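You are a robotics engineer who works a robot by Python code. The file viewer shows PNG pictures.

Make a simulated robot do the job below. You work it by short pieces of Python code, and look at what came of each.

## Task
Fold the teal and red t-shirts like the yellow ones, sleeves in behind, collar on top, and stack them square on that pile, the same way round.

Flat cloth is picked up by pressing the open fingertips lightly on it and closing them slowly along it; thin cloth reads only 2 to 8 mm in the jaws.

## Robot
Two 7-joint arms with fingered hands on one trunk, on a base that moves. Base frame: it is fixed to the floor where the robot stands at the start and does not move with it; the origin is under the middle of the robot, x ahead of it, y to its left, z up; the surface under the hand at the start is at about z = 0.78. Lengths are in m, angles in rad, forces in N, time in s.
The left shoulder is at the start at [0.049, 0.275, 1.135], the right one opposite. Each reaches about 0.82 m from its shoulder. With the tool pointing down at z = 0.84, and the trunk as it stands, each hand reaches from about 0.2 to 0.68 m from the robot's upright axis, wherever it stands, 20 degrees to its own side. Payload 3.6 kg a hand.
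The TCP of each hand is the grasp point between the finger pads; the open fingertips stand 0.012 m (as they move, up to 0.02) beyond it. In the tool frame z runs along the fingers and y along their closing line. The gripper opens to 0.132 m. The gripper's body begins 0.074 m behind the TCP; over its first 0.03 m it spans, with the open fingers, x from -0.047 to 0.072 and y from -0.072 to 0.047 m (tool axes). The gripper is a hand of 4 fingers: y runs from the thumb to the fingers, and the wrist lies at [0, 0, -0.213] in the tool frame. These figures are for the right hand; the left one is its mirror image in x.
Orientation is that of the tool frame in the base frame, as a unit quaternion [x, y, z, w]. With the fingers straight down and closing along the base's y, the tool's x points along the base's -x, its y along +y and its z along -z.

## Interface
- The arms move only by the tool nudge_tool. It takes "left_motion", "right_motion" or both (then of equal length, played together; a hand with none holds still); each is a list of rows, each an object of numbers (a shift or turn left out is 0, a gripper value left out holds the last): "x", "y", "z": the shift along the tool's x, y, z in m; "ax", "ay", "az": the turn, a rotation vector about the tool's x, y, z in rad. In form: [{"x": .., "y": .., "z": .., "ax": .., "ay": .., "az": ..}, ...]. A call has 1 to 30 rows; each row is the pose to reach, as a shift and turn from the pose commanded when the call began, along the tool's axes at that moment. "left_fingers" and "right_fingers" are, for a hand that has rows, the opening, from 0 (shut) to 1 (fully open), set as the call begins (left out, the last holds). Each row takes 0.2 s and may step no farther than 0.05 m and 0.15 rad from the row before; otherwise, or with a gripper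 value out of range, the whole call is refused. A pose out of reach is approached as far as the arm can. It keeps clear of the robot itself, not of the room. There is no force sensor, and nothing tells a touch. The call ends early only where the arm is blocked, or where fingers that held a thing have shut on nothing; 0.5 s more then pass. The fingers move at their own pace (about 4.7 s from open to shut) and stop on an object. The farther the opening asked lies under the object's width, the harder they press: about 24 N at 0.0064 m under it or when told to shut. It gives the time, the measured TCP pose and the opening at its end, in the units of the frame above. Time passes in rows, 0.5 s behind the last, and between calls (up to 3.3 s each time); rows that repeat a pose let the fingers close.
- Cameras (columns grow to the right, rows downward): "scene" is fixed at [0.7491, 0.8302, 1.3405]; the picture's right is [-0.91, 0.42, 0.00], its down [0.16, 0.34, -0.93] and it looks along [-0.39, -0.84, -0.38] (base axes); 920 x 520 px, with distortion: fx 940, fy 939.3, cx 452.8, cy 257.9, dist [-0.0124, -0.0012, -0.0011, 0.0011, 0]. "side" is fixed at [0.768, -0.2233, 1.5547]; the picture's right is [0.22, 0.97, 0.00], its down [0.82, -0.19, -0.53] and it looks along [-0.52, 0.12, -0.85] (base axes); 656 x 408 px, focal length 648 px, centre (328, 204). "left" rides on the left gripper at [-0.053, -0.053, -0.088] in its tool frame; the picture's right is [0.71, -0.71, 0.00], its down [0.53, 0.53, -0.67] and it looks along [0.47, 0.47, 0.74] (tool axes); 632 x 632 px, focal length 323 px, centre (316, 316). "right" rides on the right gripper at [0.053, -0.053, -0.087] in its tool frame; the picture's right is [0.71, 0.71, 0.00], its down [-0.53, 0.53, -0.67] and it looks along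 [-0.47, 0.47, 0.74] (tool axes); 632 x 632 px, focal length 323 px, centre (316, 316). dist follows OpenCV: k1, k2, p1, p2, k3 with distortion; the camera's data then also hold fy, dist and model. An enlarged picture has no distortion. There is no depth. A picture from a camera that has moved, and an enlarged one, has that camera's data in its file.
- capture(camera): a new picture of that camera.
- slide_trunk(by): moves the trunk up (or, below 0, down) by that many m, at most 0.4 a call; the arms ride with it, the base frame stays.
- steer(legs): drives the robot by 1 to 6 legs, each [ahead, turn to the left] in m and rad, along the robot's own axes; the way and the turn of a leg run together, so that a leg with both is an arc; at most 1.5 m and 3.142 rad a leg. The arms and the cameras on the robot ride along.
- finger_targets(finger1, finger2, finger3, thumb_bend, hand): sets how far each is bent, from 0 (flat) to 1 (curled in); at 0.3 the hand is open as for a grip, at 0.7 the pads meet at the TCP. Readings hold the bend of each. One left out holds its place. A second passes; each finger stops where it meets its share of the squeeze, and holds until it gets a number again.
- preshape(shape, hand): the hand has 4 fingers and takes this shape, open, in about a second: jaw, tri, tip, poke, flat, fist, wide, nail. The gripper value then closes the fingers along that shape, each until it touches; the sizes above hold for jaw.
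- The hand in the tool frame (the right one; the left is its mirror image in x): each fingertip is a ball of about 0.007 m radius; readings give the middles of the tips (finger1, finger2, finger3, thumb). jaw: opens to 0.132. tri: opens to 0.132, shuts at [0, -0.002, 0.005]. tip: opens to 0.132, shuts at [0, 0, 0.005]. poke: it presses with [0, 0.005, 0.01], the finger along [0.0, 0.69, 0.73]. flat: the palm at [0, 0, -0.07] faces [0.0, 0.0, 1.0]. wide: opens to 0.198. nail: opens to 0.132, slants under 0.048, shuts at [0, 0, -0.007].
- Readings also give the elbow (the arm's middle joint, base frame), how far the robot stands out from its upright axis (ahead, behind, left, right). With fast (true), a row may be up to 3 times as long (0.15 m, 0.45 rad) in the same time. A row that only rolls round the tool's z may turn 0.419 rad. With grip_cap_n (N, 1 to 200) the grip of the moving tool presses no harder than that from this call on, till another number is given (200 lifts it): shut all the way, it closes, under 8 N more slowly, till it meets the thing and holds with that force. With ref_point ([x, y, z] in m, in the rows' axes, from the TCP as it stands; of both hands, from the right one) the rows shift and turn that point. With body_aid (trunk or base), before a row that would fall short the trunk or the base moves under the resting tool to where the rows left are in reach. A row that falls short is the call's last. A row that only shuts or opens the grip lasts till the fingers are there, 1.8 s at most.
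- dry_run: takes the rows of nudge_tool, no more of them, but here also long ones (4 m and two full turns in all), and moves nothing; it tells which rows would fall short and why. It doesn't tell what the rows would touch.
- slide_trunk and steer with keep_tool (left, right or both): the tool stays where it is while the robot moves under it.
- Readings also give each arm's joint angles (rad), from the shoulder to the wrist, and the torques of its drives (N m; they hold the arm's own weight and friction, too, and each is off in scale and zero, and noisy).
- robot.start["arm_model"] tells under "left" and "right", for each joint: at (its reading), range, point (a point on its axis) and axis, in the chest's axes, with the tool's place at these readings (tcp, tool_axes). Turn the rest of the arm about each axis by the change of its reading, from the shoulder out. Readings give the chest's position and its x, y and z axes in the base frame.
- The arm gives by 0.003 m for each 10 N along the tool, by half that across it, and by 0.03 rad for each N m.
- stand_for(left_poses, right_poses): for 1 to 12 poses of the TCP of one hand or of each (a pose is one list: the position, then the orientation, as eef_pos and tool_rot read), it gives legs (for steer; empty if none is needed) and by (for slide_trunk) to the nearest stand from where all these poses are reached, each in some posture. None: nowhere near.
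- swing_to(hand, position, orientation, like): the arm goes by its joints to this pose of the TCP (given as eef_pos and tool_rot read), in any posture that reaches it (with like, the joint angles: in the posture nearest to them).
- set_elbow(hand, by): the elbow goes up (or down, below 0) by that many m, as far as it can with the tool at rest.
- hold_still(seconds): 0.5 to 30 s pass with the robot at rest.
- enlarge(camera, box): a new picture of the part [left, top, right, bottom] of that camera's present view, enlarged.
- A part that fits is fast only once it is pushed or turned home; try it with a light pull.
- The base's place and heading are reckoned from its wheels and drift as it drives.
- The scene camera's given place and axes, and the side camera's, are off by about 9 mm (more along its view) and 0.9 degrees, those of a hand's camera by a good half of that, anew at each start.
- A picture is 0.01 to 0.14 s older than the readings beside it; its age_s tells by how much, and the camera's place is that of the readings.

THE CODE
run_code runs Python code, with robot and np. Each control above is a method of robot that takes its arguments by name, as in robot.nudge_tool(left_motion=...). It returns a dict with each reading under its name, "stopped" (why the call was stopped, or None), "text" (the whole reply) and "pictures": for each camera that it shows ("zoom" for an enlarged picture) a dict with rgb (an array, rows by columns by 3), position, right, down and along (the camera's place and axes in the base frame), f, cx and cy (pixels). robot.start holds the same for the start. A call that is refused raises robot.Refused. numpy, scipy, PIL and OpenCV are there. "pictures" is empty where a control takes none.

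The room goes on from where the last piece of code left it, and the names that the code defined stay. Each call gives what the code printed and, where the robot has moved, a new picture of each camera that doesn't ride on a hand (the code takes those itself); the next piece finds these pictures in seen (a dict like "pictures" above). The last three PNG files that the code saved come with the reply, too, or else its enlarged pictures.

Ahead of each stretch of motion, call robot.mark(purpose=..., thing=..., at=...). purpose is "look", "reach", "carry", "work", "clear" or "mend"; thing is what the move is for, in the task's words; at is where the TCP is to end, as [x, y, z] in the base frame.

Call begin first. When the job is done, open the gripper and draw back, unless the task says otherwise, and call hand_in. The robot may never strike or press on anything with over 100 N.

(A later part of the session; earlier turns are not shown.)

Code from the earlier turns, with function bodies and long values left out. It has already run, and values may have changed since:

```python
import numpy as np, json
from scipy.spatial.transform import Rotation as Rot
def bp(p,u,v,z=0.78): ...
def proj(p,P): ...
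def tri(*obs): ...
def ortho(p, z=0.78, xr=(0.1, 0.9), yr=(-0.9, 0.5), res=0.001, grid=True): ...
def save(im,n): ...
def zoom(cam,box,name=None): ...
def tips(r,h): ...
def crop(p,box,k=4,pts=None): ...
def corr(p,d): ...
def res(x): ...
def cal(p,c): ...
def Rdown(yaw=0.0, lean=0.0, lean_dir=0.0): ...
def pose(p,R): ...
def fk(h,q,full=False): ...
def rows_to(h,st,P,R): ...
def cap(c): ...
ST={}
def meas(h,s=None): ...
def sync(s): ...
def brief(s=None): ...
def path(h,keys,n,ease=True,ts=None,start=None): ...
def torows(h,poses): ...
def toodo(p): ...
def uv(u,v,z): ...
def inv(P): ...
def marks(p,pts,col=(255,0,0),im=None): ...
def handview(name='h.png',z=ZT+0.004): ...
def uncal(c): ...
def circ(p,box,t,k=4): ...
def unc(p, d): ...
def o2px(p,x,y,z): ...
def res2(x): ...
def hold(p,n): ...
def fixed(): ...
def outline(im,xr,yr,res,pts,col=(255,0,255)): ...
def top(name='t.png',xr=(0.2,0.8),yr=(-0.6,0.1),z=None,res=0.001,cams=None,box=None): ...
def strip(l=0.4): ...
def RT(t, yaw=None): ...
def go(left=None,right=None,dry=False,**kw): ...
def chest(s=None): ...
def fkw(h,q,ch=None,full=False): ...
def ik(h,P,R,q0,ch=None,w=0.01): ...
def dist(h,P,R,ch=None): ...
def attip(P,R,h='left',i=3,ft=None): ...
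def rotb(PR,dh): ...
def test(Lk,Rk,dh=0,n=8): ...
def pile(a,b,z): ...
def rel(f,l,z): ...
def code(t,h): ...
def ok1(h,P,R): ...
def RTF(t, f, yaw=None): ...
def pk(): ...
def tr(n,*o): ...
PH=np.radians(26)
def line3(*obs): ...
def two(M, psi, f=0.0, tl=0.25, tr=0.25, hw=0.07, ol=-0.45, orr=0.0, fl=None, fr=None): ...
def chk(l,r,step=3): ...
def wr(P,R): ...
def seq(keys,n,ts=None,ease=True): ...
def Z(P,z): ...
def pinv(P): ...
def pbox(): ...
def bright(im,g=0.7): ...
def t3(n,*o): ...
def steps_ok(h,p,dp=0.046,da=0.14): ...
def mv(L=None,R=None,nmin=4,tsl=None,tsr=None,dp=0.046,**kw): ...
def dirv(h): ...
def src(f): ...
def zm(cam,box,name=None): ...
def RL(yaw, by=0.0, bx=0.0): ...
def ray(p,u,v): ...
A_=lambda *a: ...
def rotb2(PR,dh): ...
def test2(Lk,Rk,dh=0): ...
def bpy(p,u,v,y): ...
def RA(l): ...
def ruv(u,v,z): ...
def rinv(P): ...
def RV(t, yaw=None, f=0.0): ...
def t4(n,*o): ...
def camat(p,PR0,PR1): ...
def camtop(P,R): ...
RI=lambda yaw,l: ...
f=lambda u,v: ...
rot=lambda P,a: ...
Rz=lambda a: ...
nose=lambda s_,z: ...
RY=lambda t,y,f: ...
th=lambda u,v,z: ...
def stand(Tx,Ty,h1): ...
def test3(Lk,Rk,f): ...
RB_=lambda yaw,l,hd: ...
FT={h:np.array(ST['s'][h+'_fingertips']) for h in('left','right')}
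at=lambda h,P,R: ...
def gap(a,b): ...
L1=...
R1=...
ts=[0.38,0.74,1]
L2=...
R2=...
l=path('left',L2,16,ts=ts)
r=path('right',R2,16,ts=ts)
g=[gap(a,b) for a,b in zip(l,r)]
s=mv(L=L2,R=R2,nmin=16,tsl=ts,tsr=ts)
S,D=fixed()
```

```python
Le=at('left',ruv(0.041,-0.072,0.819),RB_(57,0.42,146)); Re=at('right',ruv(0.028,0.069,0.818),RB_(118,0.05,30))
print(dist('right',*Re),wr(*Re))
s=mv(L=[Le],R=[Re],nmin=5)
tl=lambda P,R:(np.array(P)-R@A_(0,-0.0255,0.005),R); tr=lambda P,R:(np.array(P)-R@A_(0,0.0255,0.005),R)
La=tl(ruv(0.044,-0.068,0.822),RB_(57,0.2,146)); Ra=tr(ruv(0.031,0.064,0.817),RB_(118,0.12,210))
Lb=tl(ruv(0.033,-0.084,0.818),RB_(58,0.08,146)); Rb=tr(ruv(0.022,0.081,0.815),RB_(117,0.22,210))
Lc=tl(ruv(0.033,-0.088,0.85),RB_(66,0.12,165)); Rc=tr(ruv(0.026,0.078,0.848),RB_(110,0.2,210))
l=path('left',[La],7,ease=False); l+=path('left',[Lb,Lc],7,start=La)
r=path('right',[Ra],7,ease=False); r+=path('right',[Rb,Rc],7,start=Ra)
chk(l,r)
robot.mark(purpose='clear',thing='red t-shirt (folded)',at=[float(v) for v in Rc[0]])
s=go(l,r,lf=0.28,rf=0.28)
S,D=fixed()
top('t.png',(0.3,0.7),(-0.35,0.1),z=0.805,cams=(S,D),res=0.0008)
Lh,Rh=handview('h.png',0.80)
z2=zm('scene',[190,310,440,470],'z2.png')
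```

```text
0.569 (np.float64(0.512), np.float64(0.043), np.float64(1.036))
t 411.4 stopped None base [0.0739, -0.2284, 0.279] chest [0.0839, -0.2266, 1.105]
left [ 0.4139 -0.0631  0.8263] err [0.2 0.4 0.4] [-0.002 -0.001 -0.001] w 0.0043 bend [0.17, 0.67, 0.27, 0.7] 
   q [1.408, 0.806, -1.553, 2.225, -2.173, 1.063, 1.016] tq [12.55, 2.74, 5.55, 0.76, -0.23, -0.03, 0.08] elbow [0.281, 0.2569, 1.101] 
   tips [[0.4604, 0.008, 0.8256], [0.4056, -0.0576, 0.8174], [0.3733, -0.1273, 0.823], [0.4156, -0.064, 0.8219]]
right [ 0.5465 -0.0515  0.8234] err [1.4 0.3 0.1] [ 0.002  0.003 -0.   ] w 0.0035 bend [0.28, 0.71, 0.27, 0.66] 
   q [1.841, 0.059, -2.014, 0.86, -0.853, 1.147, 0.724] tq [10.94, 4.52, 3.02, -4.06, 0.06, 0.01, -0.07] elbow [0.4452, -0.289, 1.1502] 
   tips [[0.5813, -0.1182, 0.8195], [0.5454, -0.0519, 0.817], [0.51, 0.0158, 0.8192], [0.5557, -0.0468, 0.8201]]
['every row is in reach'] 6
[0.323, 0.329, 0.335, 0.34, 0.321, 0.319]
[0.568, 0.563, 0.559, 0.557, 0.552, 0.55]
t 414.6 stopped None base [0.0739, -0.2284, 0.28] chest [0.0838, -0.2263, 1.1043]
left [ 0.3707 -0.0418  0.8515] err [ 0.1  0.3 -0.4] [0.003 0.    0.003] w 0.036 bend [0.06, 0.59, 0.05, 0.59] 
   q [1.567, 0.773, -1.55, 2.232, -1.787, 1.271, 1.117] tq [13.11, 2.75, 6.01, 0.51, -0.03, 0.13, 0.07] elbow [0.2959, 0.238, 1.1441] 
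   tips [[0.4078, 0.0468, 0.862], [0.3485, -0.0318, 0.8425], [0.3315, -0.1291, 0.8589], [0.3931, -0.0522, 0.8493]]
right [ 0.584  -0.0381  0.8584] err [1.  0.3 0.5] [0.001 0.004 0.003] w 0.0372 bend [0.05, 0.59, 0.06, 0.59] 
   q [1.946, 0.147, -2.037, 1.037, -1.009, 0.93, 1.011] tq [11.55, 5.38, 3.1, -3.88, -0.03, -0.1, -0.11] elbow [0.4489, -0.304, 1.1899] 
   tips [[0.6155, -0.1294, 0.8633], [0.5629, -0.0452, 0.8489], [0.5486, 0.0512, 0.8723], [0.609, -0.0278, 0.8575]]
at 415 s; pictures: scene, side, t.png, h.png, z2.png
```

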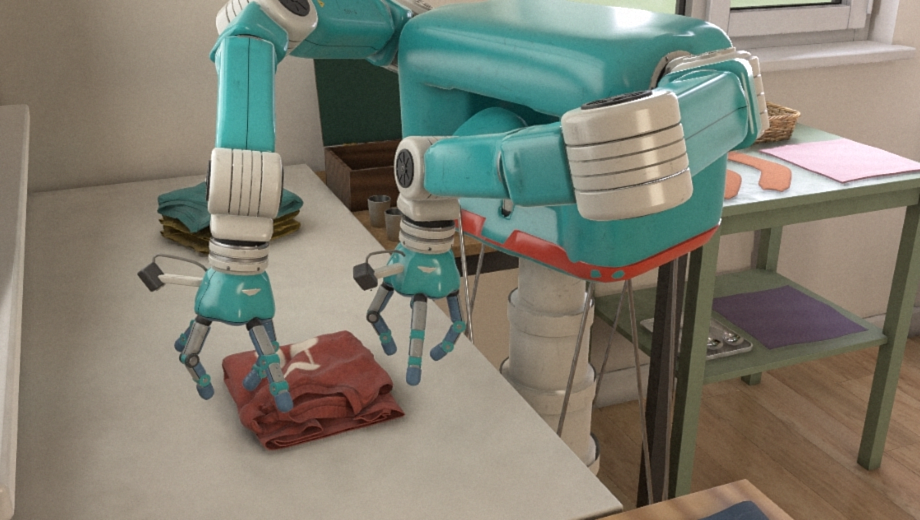

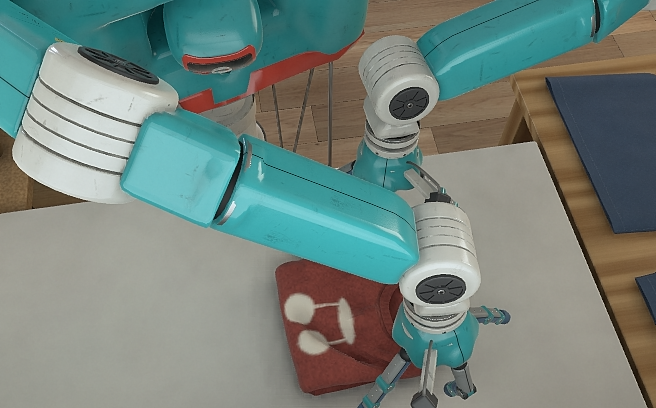

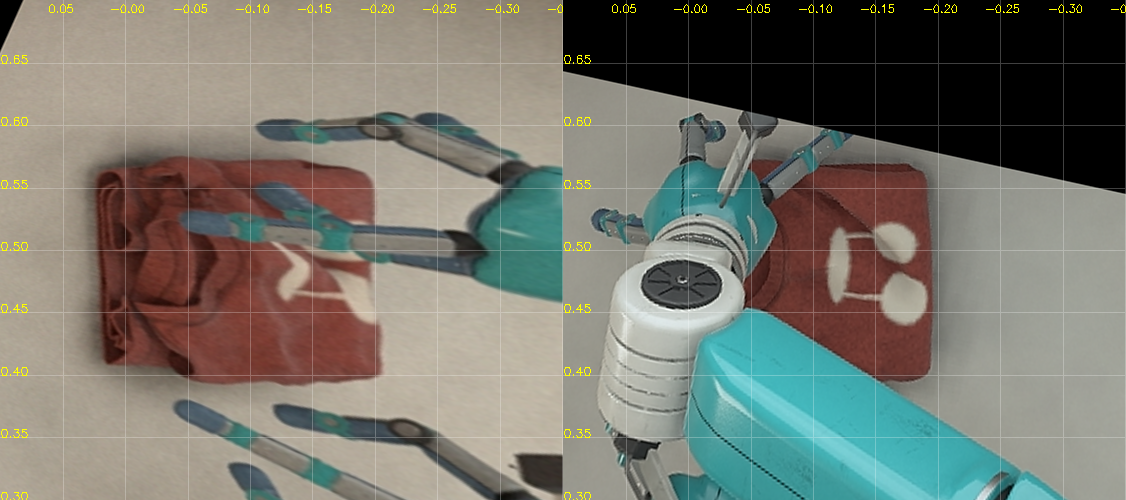

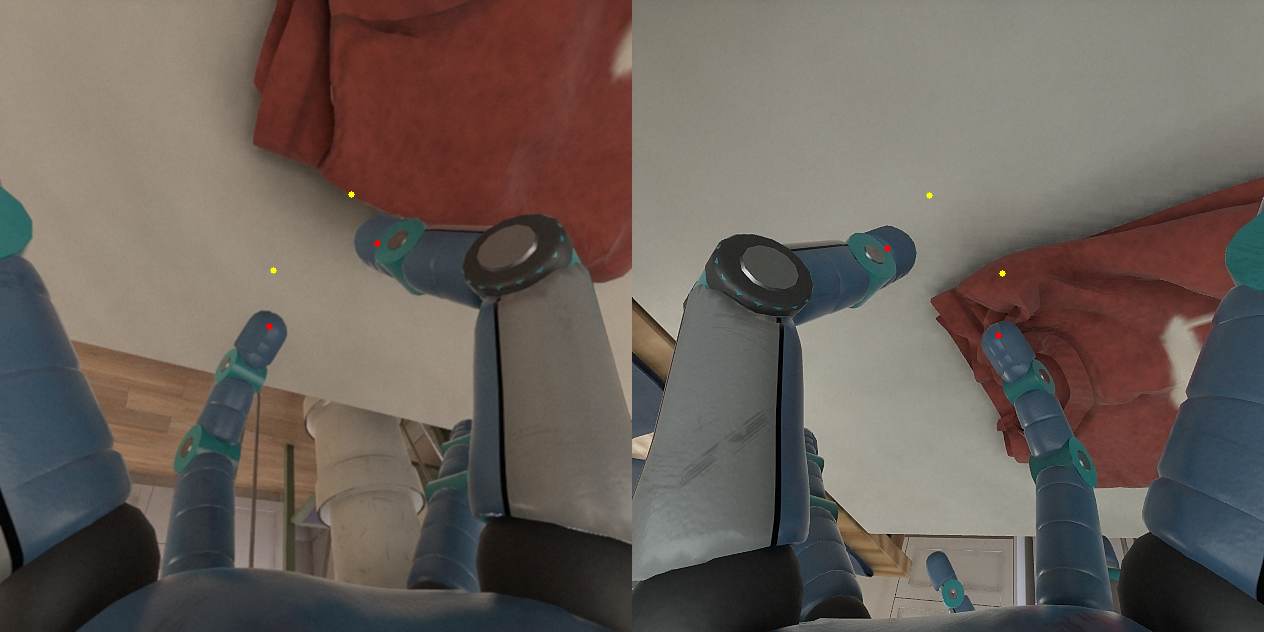

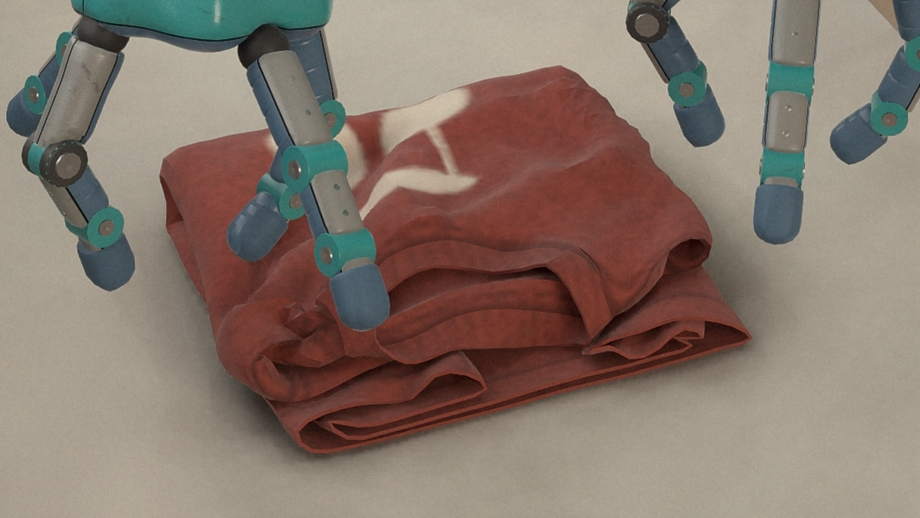

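```python
z1=zm('right',[280,210,520,450],'z1.png'); save(bright(z1['rgb']),'z1.png')
z2=zm('scene',[235,380,335,450],'z2.png'); save(bright(z2['rgb']),'z2.png')
z3=zm('left',[220,0,520,300],'z3.png'); save(bright(z3['rgb']),'z3.png')
```

```text
at 415 s; pictures: z1.png, z2.png, z3.png
```

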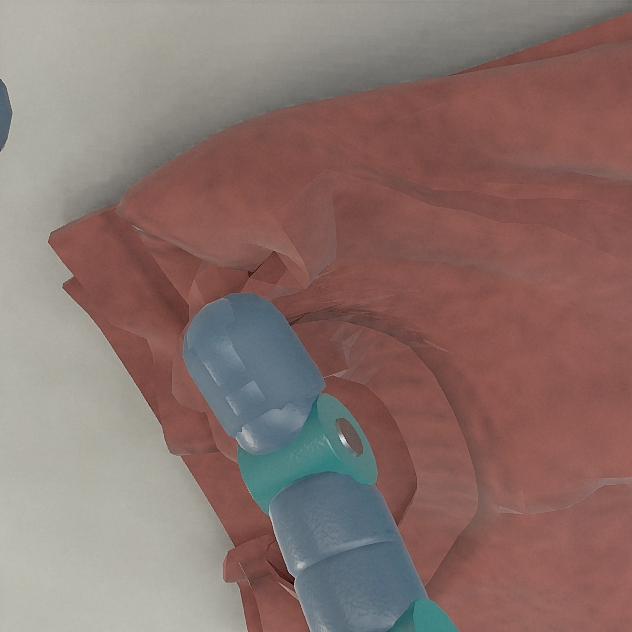

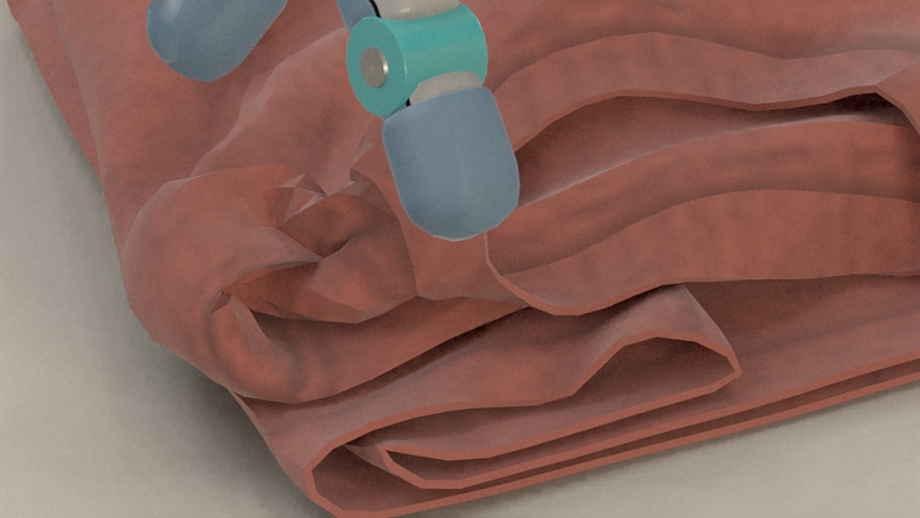

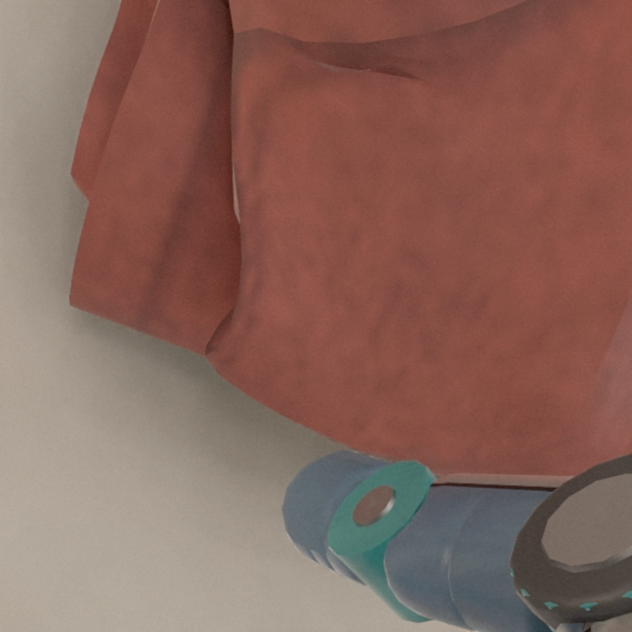

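```python
print('hem near',np.round(bp(z3,72,305,0.785),4),'hem far',np.round(bp(z1,50,240,0.785),4))
print('top near edge',[np.round(bp(z3,u,v,0.803),3) for u,v in[(207,353),(300,425),(440,474)]])
print('top far edge',[np.round(bp(z1,u,v,0.803),3) for u,v in[(120,205),(230,128),(330,98),(445,76),(630,42)]],'bottom far',np.round(bp(z1,630,14,0.788),3))
zD=zm('side',[250,240,430,408],'zD.png')
print('fold edge',[np.round(bp(D,u,v,0.803),3) for u,v in[(277,267),(283,310),(293,355),(303,392)]],'far',[np.round(bp(D,u,v,0.803),3) for u,v in[(318,395),(360,386)]],'near',np.round(bp(D,298,259,0.803),3))
zP=zm('scene',[140,150,320,270],'zP.png')
print(src(pbox))
```

```text
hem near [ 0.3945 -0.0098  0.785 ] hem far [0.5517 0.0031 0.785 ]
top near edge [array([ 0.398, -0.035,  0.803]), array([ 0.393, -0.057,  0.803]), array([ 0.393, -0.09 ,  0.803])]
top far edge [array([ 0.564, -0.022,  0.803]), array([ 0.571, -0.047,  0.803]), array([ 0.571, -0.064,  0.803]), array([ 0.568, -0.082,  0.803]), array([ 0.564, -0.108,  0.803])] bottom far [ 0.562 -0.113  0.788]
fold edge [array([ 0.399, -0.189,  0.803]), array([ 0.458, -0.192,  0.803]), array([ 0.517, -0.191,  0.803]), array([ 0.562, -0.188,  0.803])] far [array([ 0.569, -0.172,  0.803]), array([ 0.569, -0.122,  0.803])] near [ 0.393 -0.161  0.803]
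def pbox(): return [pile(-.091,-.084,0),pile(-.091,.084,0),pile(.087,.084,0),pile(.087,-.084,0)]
at 415 s; pictures: zD.png, zP.png
```

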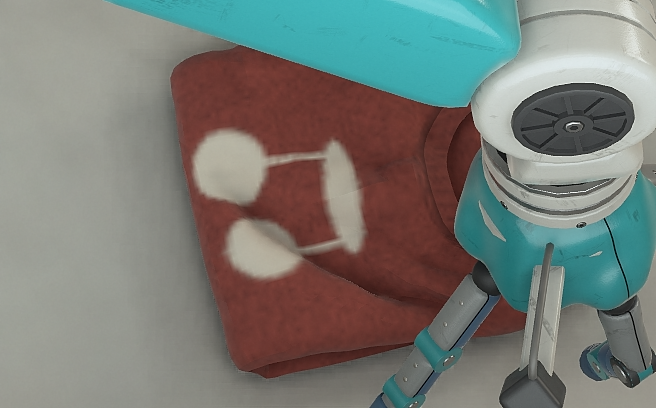

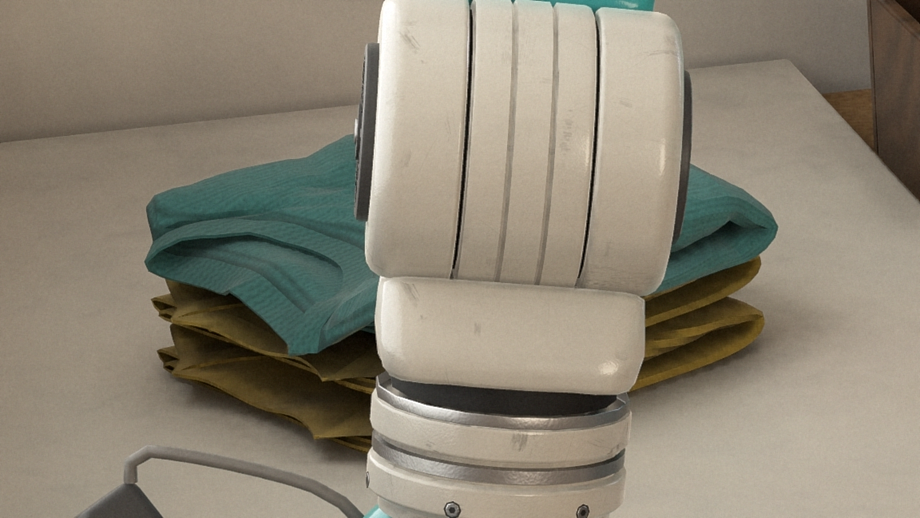

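```python
def two2(M,psi,fl=0.,fr=0.,tl=0.17,tr=0.15,hw=0.074,ol=-18,orr=18,sk=0.003):
    a=A_(np.cos(psi),np.sin(psi),0); b=A_(-np.sin(psi),np.cos(psi),0); F=lambda g: Rot.from_rotvec(b*g).as_matrix(); d=np.degrees(psi)
    Rl=F(fl)@RB_(d+ol,tl,d+ol+90); Rr=F(fr)@RB_(d+orr,tr,d+orr-90)
    return (np.array(M)+hw*b-sk*a,Rl),(np.array(M)-hw*b+sk*a,Rr)
psi0=np.radians(90); M0=A_(0.480,-0.055,0.796)
for fr,tr_ in[(0,0.15),(-0.08,0.15),(-0.12,0.17)]:
    a,b=two2(M0,psi0,fr=fr,tr=tr_); ah,bh=two2(Z(M0,0.85),psi0,fr=fr,tr=tr_)
    print(fr,tr_,np.round(a[0],3),np.round(b[0],3),end=' '); test2([ah,a],[bh,b])
# pile stand
PHd=PH
keysP=[two2(pile(-0.025,0,1.02),PH,fl=0,fr=-0.15,tl=0.6,tr=0.1),two2(pile(-0.039,0,0.97),PH,fl=0,fr=-0.15,tl=0.6,tr=0.1),two2(pile(0.008,0,0.925),PH,fl=0,fr=-0.2,tl=0.6,tr=0.1),two2(pile(0.04,0,0.87),PH,fl=0,fr=-0.25,tl=0.65,tr=0.1)]
pre=two2(A_(0.46,-0.5,1.0),np.radians(45),tl=0.4,tr=0.1)
test3([pre[0]]+[k[0] for k in keysP],[pre[1]]+[k[1] for k in keysP],stand(0.115,-0.216,-0.544))
```

```text
0 0.15 [ 0.406 -0.058  0.796] [ 0.554 -0.052  0.796] dh 0 ['every row is in reach'] [0.347, 0.361] [0.588, 0.596]
-0.08 0.15 [ 0.406 -0.058  0.796] [ 0.554 -0.052  0.796] dh 0 ['every row is in reach'] [0.347, 0.361] [0.575, 0.584]
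-0.12 0.17 [ 0.406 -0.058  0.796] [ 0.554 -0.052  0.796] dh 0 ['every row is in reach'] [0.347, 0.361] [0.573, 0.582]
["left hand would fall short: row 3 (row 3: the arm would meet the robot's body; short by 0.026 m and 0.0 rad; the last pose is in reach with the trunk moved by 0.05 m; with body_aid the robot looks for a place from which the rows are in reach)", 'right hand would fall short: row 5 (row 5: the arm is stretched; short by 0.008 m and 0.0 rad; the last pose is in reach with the trunk moved by -0.05 m; with body_aid the robot looks for a place from which the rows are in reach)'] [0.419, 0.551, 0.551, 0.541, 0.534] [0.583, 0.592, 0.579, 0.594, 0.607]
at 415 s; pictures: scene, side
```

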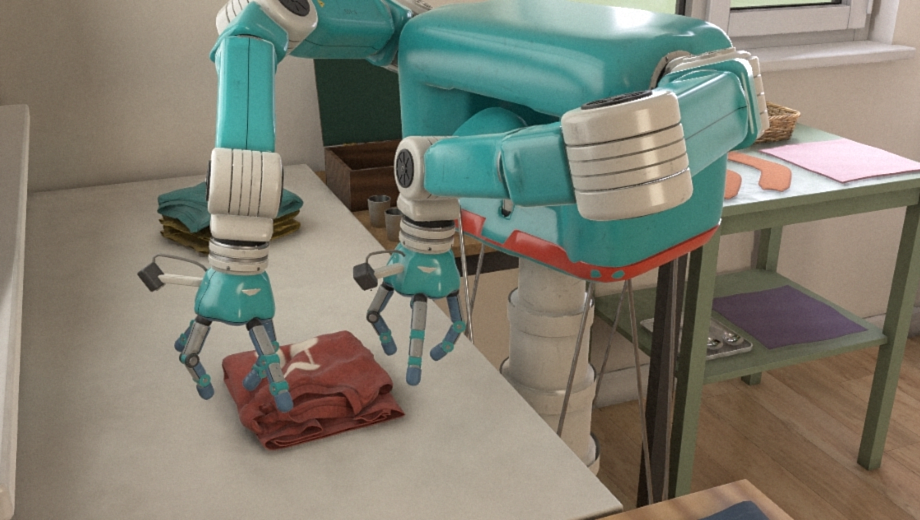

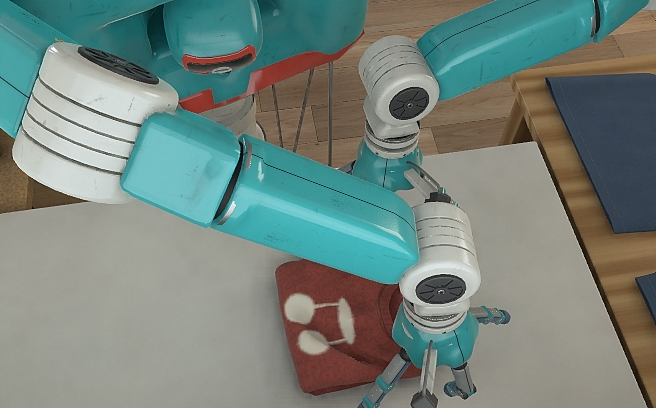

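```python
Lp,Rp=two2(Z(M0,0.7985),psi0,fr=-0.1,tr=0.16,tl=0.18)
robot.mark(purpose='reach',thing='folded red t-shirt',at=[float(v) for v in Lp[0]])
s=mv(L=[(Z(Lp[0],0.84),Lp[1]),Lp],R=[(Z(Rp[0],0.842),Rp[1]),Rp],nmin=11,tsl=[0.55,1],tsr=[0.55,1],lf=0.32,rf=0.36)
Lh,Rh=handview('h.png',0.789)
z2=zm('scene',[190,310,440,470],'z2.png')
```

```text
t 417.1 stopped None base [0.0739, -0.2284, 0.28] chest [0.083, -0.2266, 1.1043]
left [ 0.4057 -0.0577  0.8006] err [-0.3  0.3  2.1] [-0.001  0.004  0.   ] w 0.042 bend [0.06, 0.57, 0.05, 0.57] 
   q [1.461, 0.674, -1.592, 2.075, -1.95, 1.206, 1.187] tq [11.44, 2.55, 4.59, 0.28, -0.17, -0.02, 0.03] elbow [0.307, 0.222, 1.101] 
   tips [[0.4332, 0.0345, 0.8087], [0.3809, -0.0494, 0.7906], [0.375, -0.1481, 0.8102], [0.4324, -0.0667, 0.8012]]
right [ 0.5549 -0.0515  0.8012] err [0.9 0.5 2.7] [-0.001  0.001 -0.001] w 0.0485 bend [0.05, 0.55, 0.06, 0.56] 
   q [1.71, 0.059, -1.927, 0.714, -0.852, 1.19, 0.757] tq [9.73, 3.56, 2.41, -2.62, -0.08, -0.16, -0.08] elbow [0.4519, -0.298, 1.1121] 
   tips [[0.5854, -0.1433, 0.8009], [0.5247, -0.0615, 0.801], [0.5267, 0.0393, 0.8206], [0.582, -0.0414, 0.7926]]
at 418 s; pictures: scene, side, h.png, z2.png
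```

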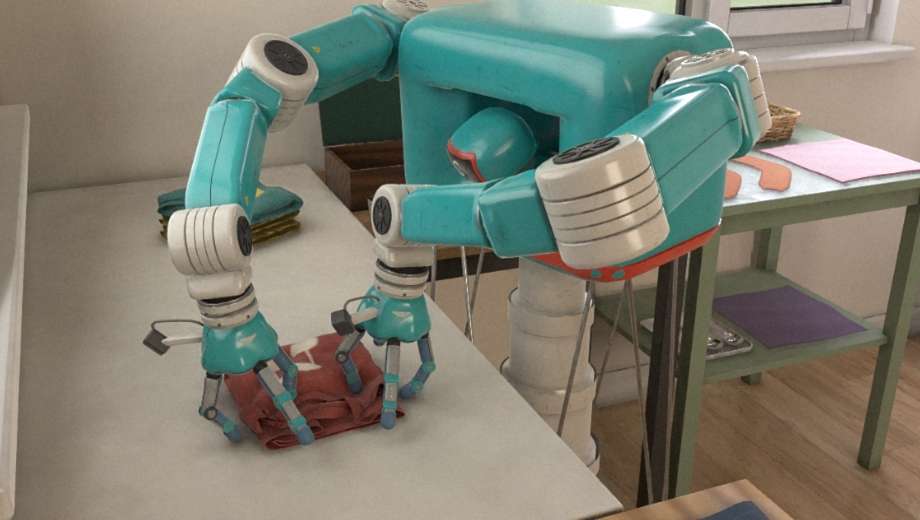

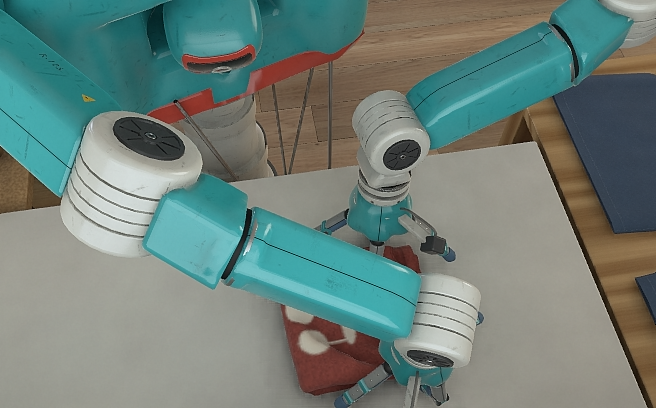

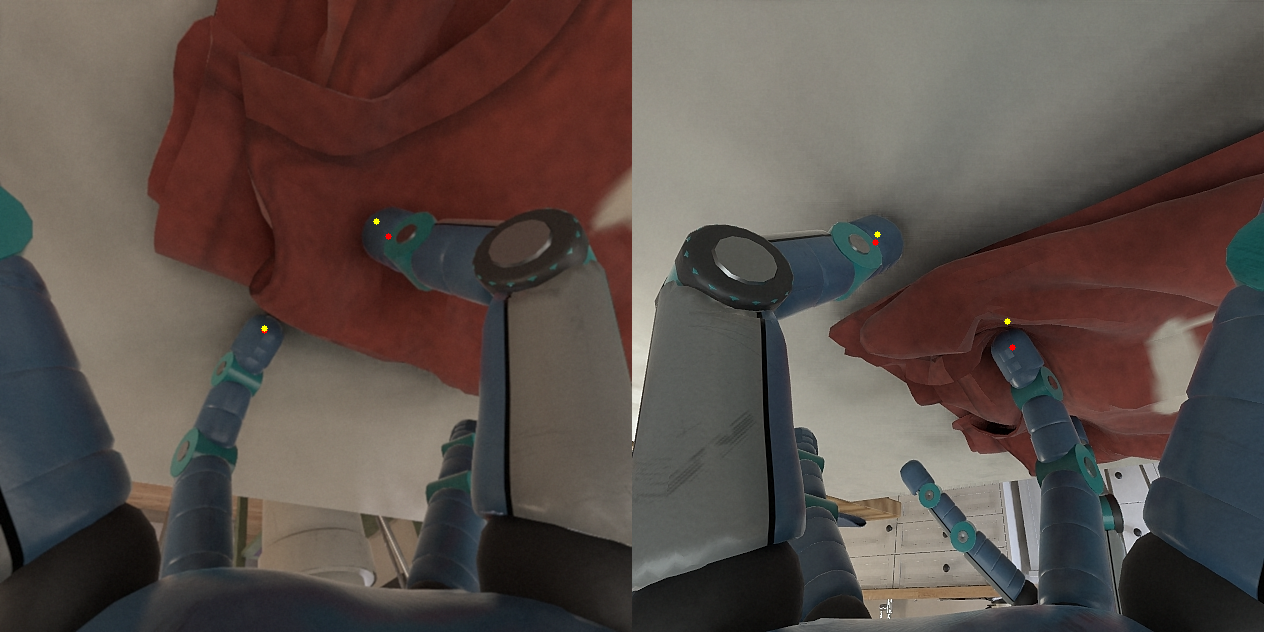

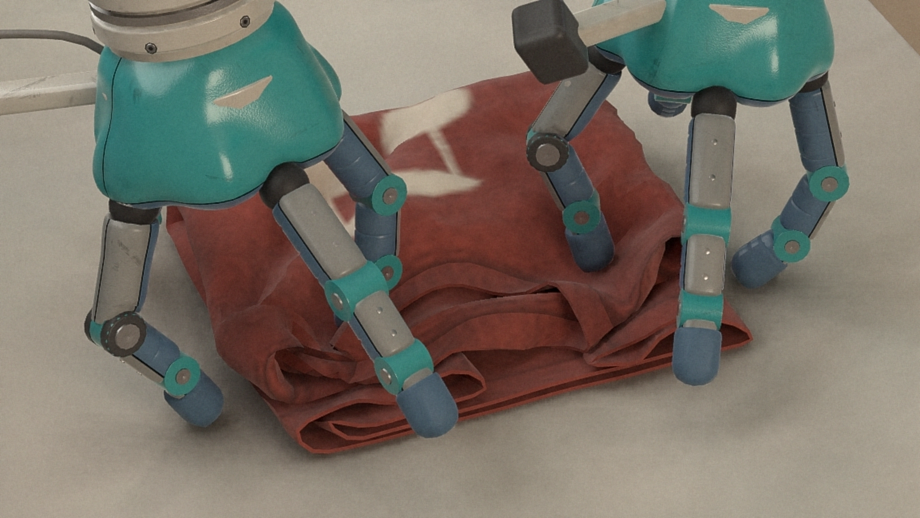

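```python
l=path('left',[(Z(Lp[0],0.7955)+A_(0.002,-0.002,0),Lp[1])],7,ease=False); r=path('right',[(Z(Rp[0],0.795)+A_(-0.002,0,0),Rp[1])],7,ease=False)
s=go(l+[l[-1]]*3,r+[r[-1]]*3,lf=0.0,rf=0.0)
robot.mark(purpose='carry',thing='folded red t-shirt, to the pile',at=[float(v) for v in pile(0.04,0.074,0.87)])
a,b=two2(A_(0.480,-0.072,0.86),psi0,fl=-0.17,fr=-0.2,tl=0.2,tr=0.2,hw=0.073,sk=0.004)
s=mv(L=[a],R=[b],nmin=6)
Lh,Rh=handview('h.png',0.789)
z2=zm('scene',[190,280,440,470],'z2.png')
```

```text
t 422.5 stopped None base [0.0739, -0.2284, 0.28] chest [0.0829, -0.2266, 1.1042]
left [ 0.4084 -0.0593  0.7984] err [0.4 0.7 2.9] [-0.001 -0.006  0.002] w 0.011 bend [0.27, 0.74, 0.27, 0.61] 
   q [1.456, 0.667, -1.592, 2.068, -1.963, 1.203, 1.19] tq [11.4, 1.9, 4.11, 1.18, 0.36, -0.09, 0.01] elbow [0.3083, 0.2209, 1.0981] 
   tips [[0.4331, 0.0128, 0.7944], [0.412, -0.0602, 0.7944], [0.3856, -0.1311, 0.7956], [0.4269, -0.0652, 0.7984]]
right [ 0.5517 -0.0515  0.799 ] err [-0.3  0.5  4. ] [-0.005  0.006 -0.001] w 0.0158 bend [0.25, 0.62, 0.28, 0.7] 
   q [1.709, 0.056, -1.927, 0.716, -0.852, 1.19, 0.763] tq [9.53, 3.46, 1.51, -3.02, -0.32, -0.84, -0.05] elbow [0.4521, -0.297, 1.1108] 
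   tips [[0.5754, -0.1255, 0.7889], [0.5306, -0.0589, 0.7989], [0.5276, 0.0193, 0.8025], [0.5437, -0.0537, 0.8004]]
t 424.1 stopped None base [0.0739, -0.2284, 0.28] chest [0.084, -0.2267, 1.1048]
left [ 0.407  -0.0762  0.8602] err [ 0.  -0.2  0.2] [0.004 0.001 0.001] w 0.0107 bend [0.27, 0.74, 0.27, 0.61] 
   q [1.646, 0.562, -1.546, 2.07, -1.801, 1.407, 1.267] tq [13.14, 2.35, 5.12, -0.11, 0.14, 0.24, 0.1] elbow [0.332, 0.177, 1.149] 
   tips [[0.4319, -0.0045, 0.8687], [0.4113, -0.0773, 0.8561], [0.3841, -0.1464, 0.845], [0.4255, -0.0821, 0.8594]]
right [ 0.5539 -0.0676  0.8601] err [0.9 0.4 0.1] [-0.004  0.001  0.001] w 0.0145 bend [0.27, 0.62, 0.28, 0.7] 
   q [1.808, 0.269, -1.862, 0.998, -0.822, 1.134, 0.792] tq [11.77, 4.66, 3.56, -4.22, -0.11, -0.16, -0.1] elbow [0.4771, -0.343, 1.1649] 
   tips [[0.5763, -0.1378, 0.8423], [0.5331, -0.0751, 0.8602], [0.5296, 0.0025, 0.8706], [0.546, -0.07, 0.8615]]
at 424 s; pictures: scene, side, h.png, z2.png
```

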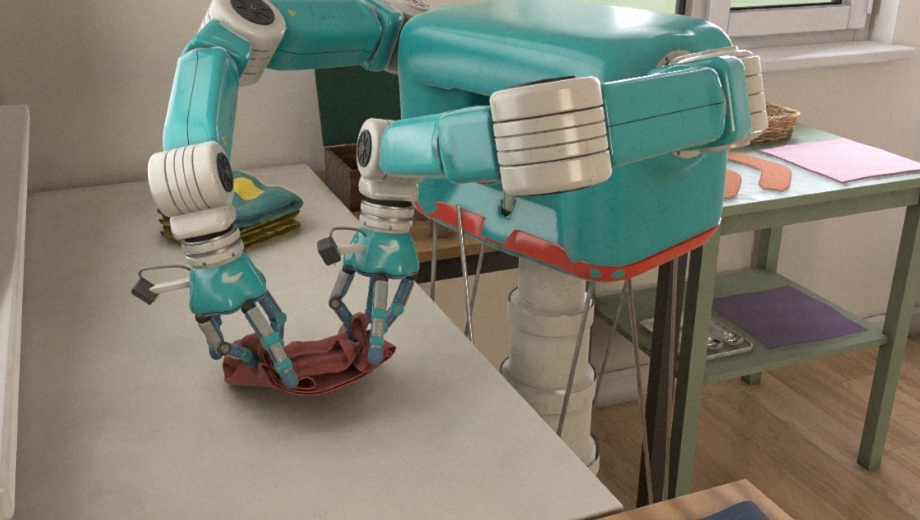

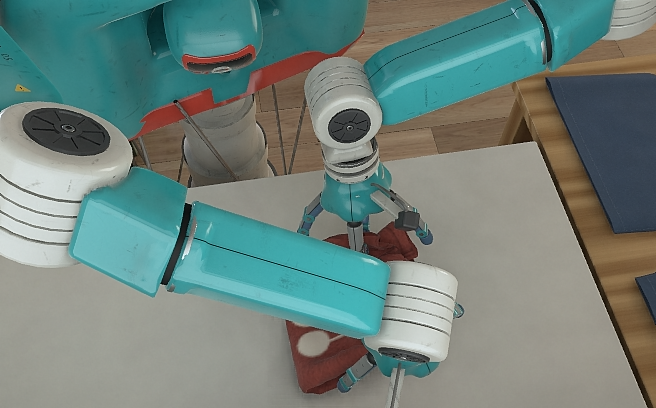

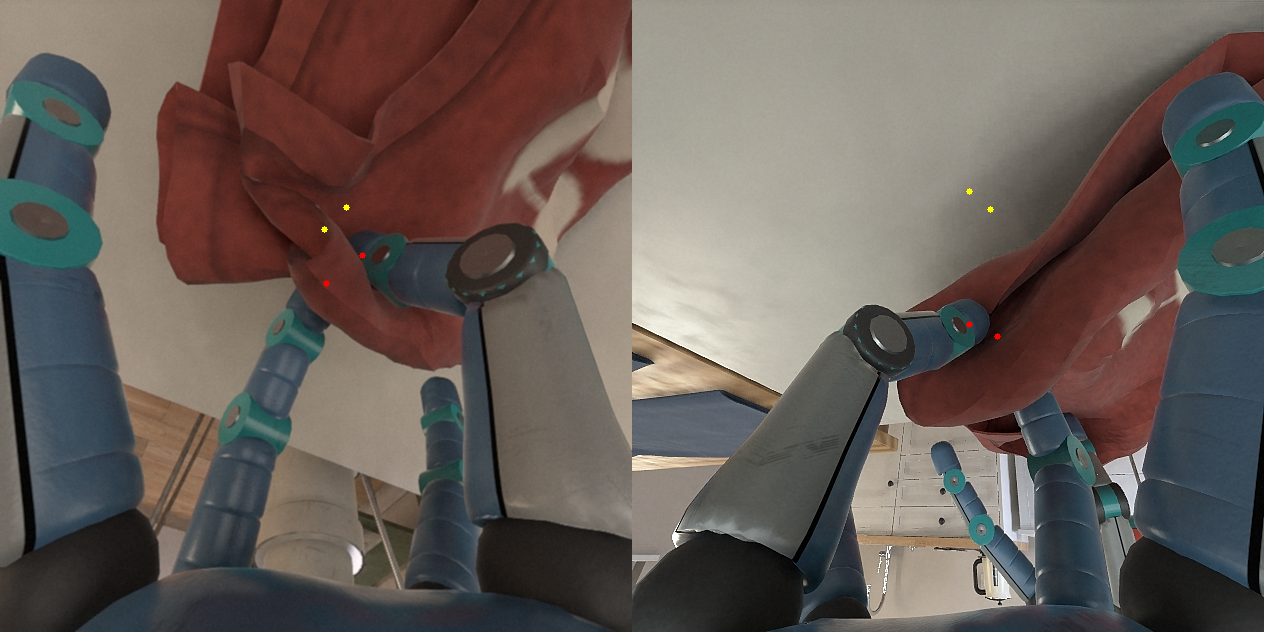

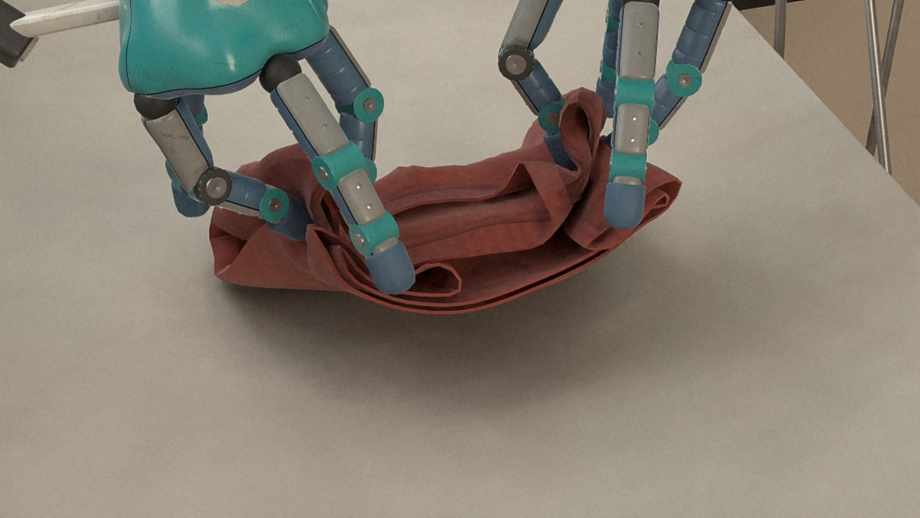

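```python
FT={h:np.array(ST['s'][h+'_fingertips']) for h in('left','right')}
mid={h:(FT[h][1]+FT[h][3])/2 for h in FT}; print(mid)
def pk(M,psi,fl,fr,tl,tr,hw=0.062,ol=-18,orr=18,sk=0.002):
    (Pl,Rl),(Pr,Rr)=two2(M,psi,fl,fr,tl,tr,hw,ol,orr,sk); return (Pl-Rl@mid['left'],Rl),(Pr-Rr@mid['right'],Rr)
f_=stand(0.115,-0.2115,-0.544)
for tl_,fl_,tr_,fr_ in[(0.62,0.28,0.03,-0.28),(0.68,0.3,0.0,-0.3)]:
    K=[pk(A_(0.44,-0.54,1.02),np.radians(35),0.0,-0.3,0.45,0.1),pk(pile(-0.02,0.003,1.02),PH,fl_,fr_+0.05,tl_,tr_),pk(pile(-0.035,0.003,0.97),PH,fl_,fr_+0.05,tl_+0.04,tr_),pk(pile(0.005,0.003,0.92),PH,fl_-0.05,fr_,tl_-0.04,tr_),pk(pile(0.036,0.003,0.868),PH,fl_-0.1,fr_,tl_-0.12,tr_)]
    test3([k[0] for k in K],[k[1] for k in K],f_)
    for h,(P,R) in zip(('left','right'),K[-1]): print(h,[np.round(np.r_[pinv(P+R@t)[:2],(P+R@t)[2]],3) for t in FT[h]])
h0=ST['s']['robot x, y, heading'][2]
K1=[pk(A_(0.485,-0.105,0.94),psi0-0.02,-0.3,-0.35,0.22,0.2),pk(rel(0.49,-0.11,1.02),h0+np.radians(66),0.0,-0.3,0.42,0.12)]
test2([k[0] for k in K1],[k[1] for k in K1]); print(np.round(K1[-1][1][0],3),camtop(*K1[-1][1]))
```

```text
{'left': array([ 0.00015, -0.01145,  0.00415]), 'right': array([5.000e-05, 1.515e-02, 1.350e-03])}
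['every row is in reach'] [0.44, 0.537, 0.531, 0.542, 0.558] [0.537, 0.576, 0.562, 0.573, 0.59]
left [array([0.107, 0.05 , 0.849]), array([0.035, 0.071, 0.864]), array([-0.034,  0.099,  0.876]), array([0.033, 0.059, 0.872])]
right [array([-0.026, -0.096,  0.847]), array([ 0.036, -0.053,  0.866]), array([ 0.112, -0.05 ,  0.886]), array([ 0.04 , -0.065,  0.87 ])]
['every row is in reach'] [0.44, 0.526, 0.522, 0.532, 0.549] [0.537, 0.567, 0.554, 0.565, 0.582]
left [array([0.107, 0.05 , 0.847]), array([0.035, 0.071, 0.863]), array([-0.034,  0.098,  0.877]), array([0.033, 0.059, 0.873])]
right [array([-0.026, -0.096,  0.846]), array([ 0.036, -0.053,  0.866]), array([ 0.111, -0.05 ,  0.888]), array([ 0.04 , -0.065,  0.87 ])]
dh 0 ['every row is in reach'] [0.376, 0.435] [0.515, 0.529]
[ 0.652 -0.203  1.021] (np.float64(0.735), np.float64(1.119))
at 424 s; pictures: scene, side
```

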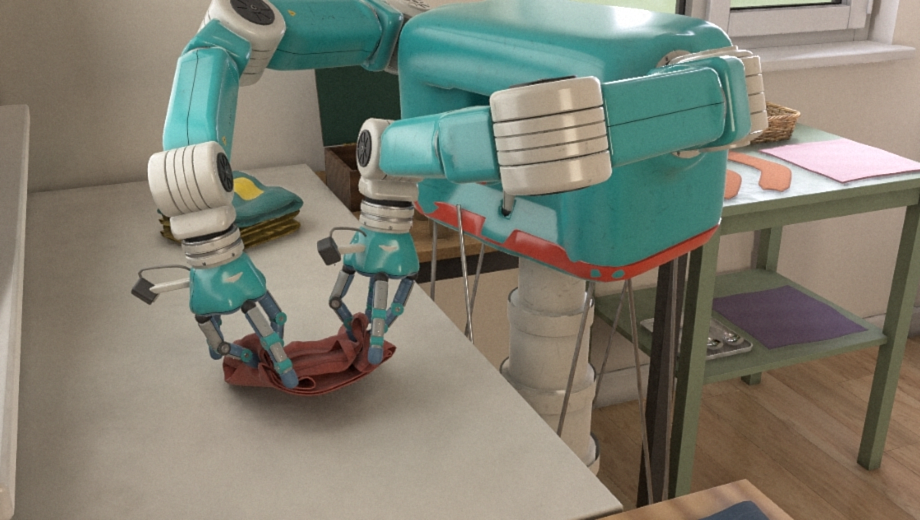

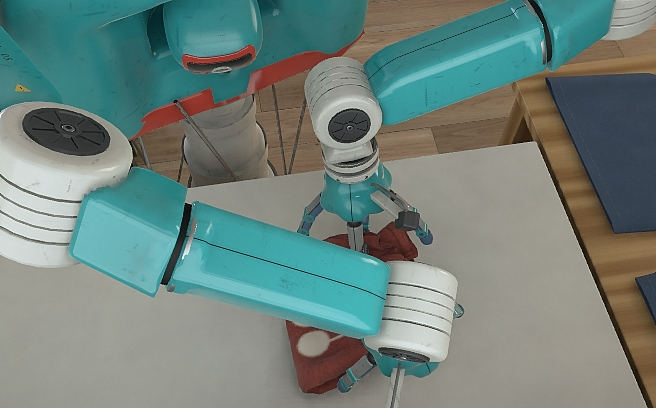

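```python
K1=[pk(A_(0.485,-0.105,0.94),psi0-0.02,-0.3,-0.35,0.22,0.2),pk(rel(0.475,-0.10,1.02),h0+np.radians(66),-0.05,-0.3,0.40,0.12)]
s=mv(L=[k[0] for k in K1],R=[k[1] for k in K1],nmin=11,tsl=[0.42,1],tsr=[0.42,1])
z2=zm('scene',[60,150,340,400],'z2.png')
assert ST['s']['left_gripper_width']>0.005 and ST['s']['right_gripper_width']>0.005
s=robot.steer(legs=[[-0.012,-0.824]]); sync(s); brief(); print(s['stopped'])
Lh,Rh=handview('h.png',0.84)
zS=zm('scene',[110,70,370,280],'zS.png')
```

```text
t 426.9 stopped None base [0.0739, -0.2284, 0.28] chest [0.0841, -0.2265, 1.1041]
left [ 0.4859 -0.181   1.0197] err [0.4 0.1 0.1] [-0.001 -0.     0.002] w 0.0105 bend [0.27, 0.74, 0.27, 0.61] 
   q [1.852, 0.463, -1.253, 1.772, -1.648, 1.389, 0.995] tq [13.12, 3.95, 5.92, -0.47, -0.04, -0.08, 0.08] elbow [0.3379, 0.1261, 1.2118] 
   tips [[0.5211, -0.1133, 1.0196], [0.4905, -0.1835, 1.0168], [0.4539, -0.2489, 1.0135], [0.503, -0.1894, 1.0235]]
right [ 0.635  -0.1973  1.0211] err [ 0.3 -0.1  0.1] [-0.002  0.003  0.007] w 0.014 bend [0.27, 0.62, 0.28, 0.7] 
   q [2.0, 0.794, -1.836, 1.281, -0.782, 1.208, 0.763] tq [11.5, 3.55, 4.34, -4.18, -0.19, -0.48, -0.02] elbow [0.4802, -0.4863, 1.2629] 
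   tips [[0.6485, -0.2676, 0.9962], [0.6134, -0.2015, 1.0187], [0.6203, -0.126, 1.0387], [0.6267, -0.1986, 1.0217]]
t 434.9 stopped stopped in leg 1: the robot was blocked (the scanner: something stands in the base's way); the commanded pose is now the measured one base [0.0729, -0.1942, -0.403] chest [0.0854, -0.1985, 1.1039]
left [ 0.4257 -0.4175  1.0193] err [0. 0. 0.] [0. 0. 0.] w 0.0105 bend [0.27, 0.74, 0.27, 0.61] 
   q [1.852, 0.459, -1.253, 1.768, -1.649, 1.388, 0.995] tq [13.55, 3.28, 6.46, -0.86, 0.06, 0.04, 0.01] elbow [0.504, -0.0859, 1.2118] 
   tips [[0.4957, -0.3871, 1.0192], [0.4277, -0.4224, 1.0164], [0.3581, -0.4502, 1.0131], [0.4337, -0.4348, 1.0231]]
right [ 0.5312 -0.5245  1.0209] err [0. 0. 0.] [0. 0. 0.] w 0.0138 bend [0.27, 0.63, 0.28, 0.7] 
   q [2.0, 0.796, -1.836, 1.279, -0.782, 1.21, 0.768] tq [11.55, 3.72, 4.42, -4.47, -0.19, -0.45, -0.02] elbow [0.2288, -0.6501, 1.2631] 
   tips [[0.4967, -0.5872, 0.996], [0.5119, -0.514, 1.0186], [0.5654, -0.4603, 1.0385], [0.524, -0.5202, 1.0215]]
stopped in leg 1: the robot was blocked (the scanner: something stands in the base's way); the commanded pose is now the measured one
at 436 s; pictures: scene, side, z2.png, h.png, zS.png
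```

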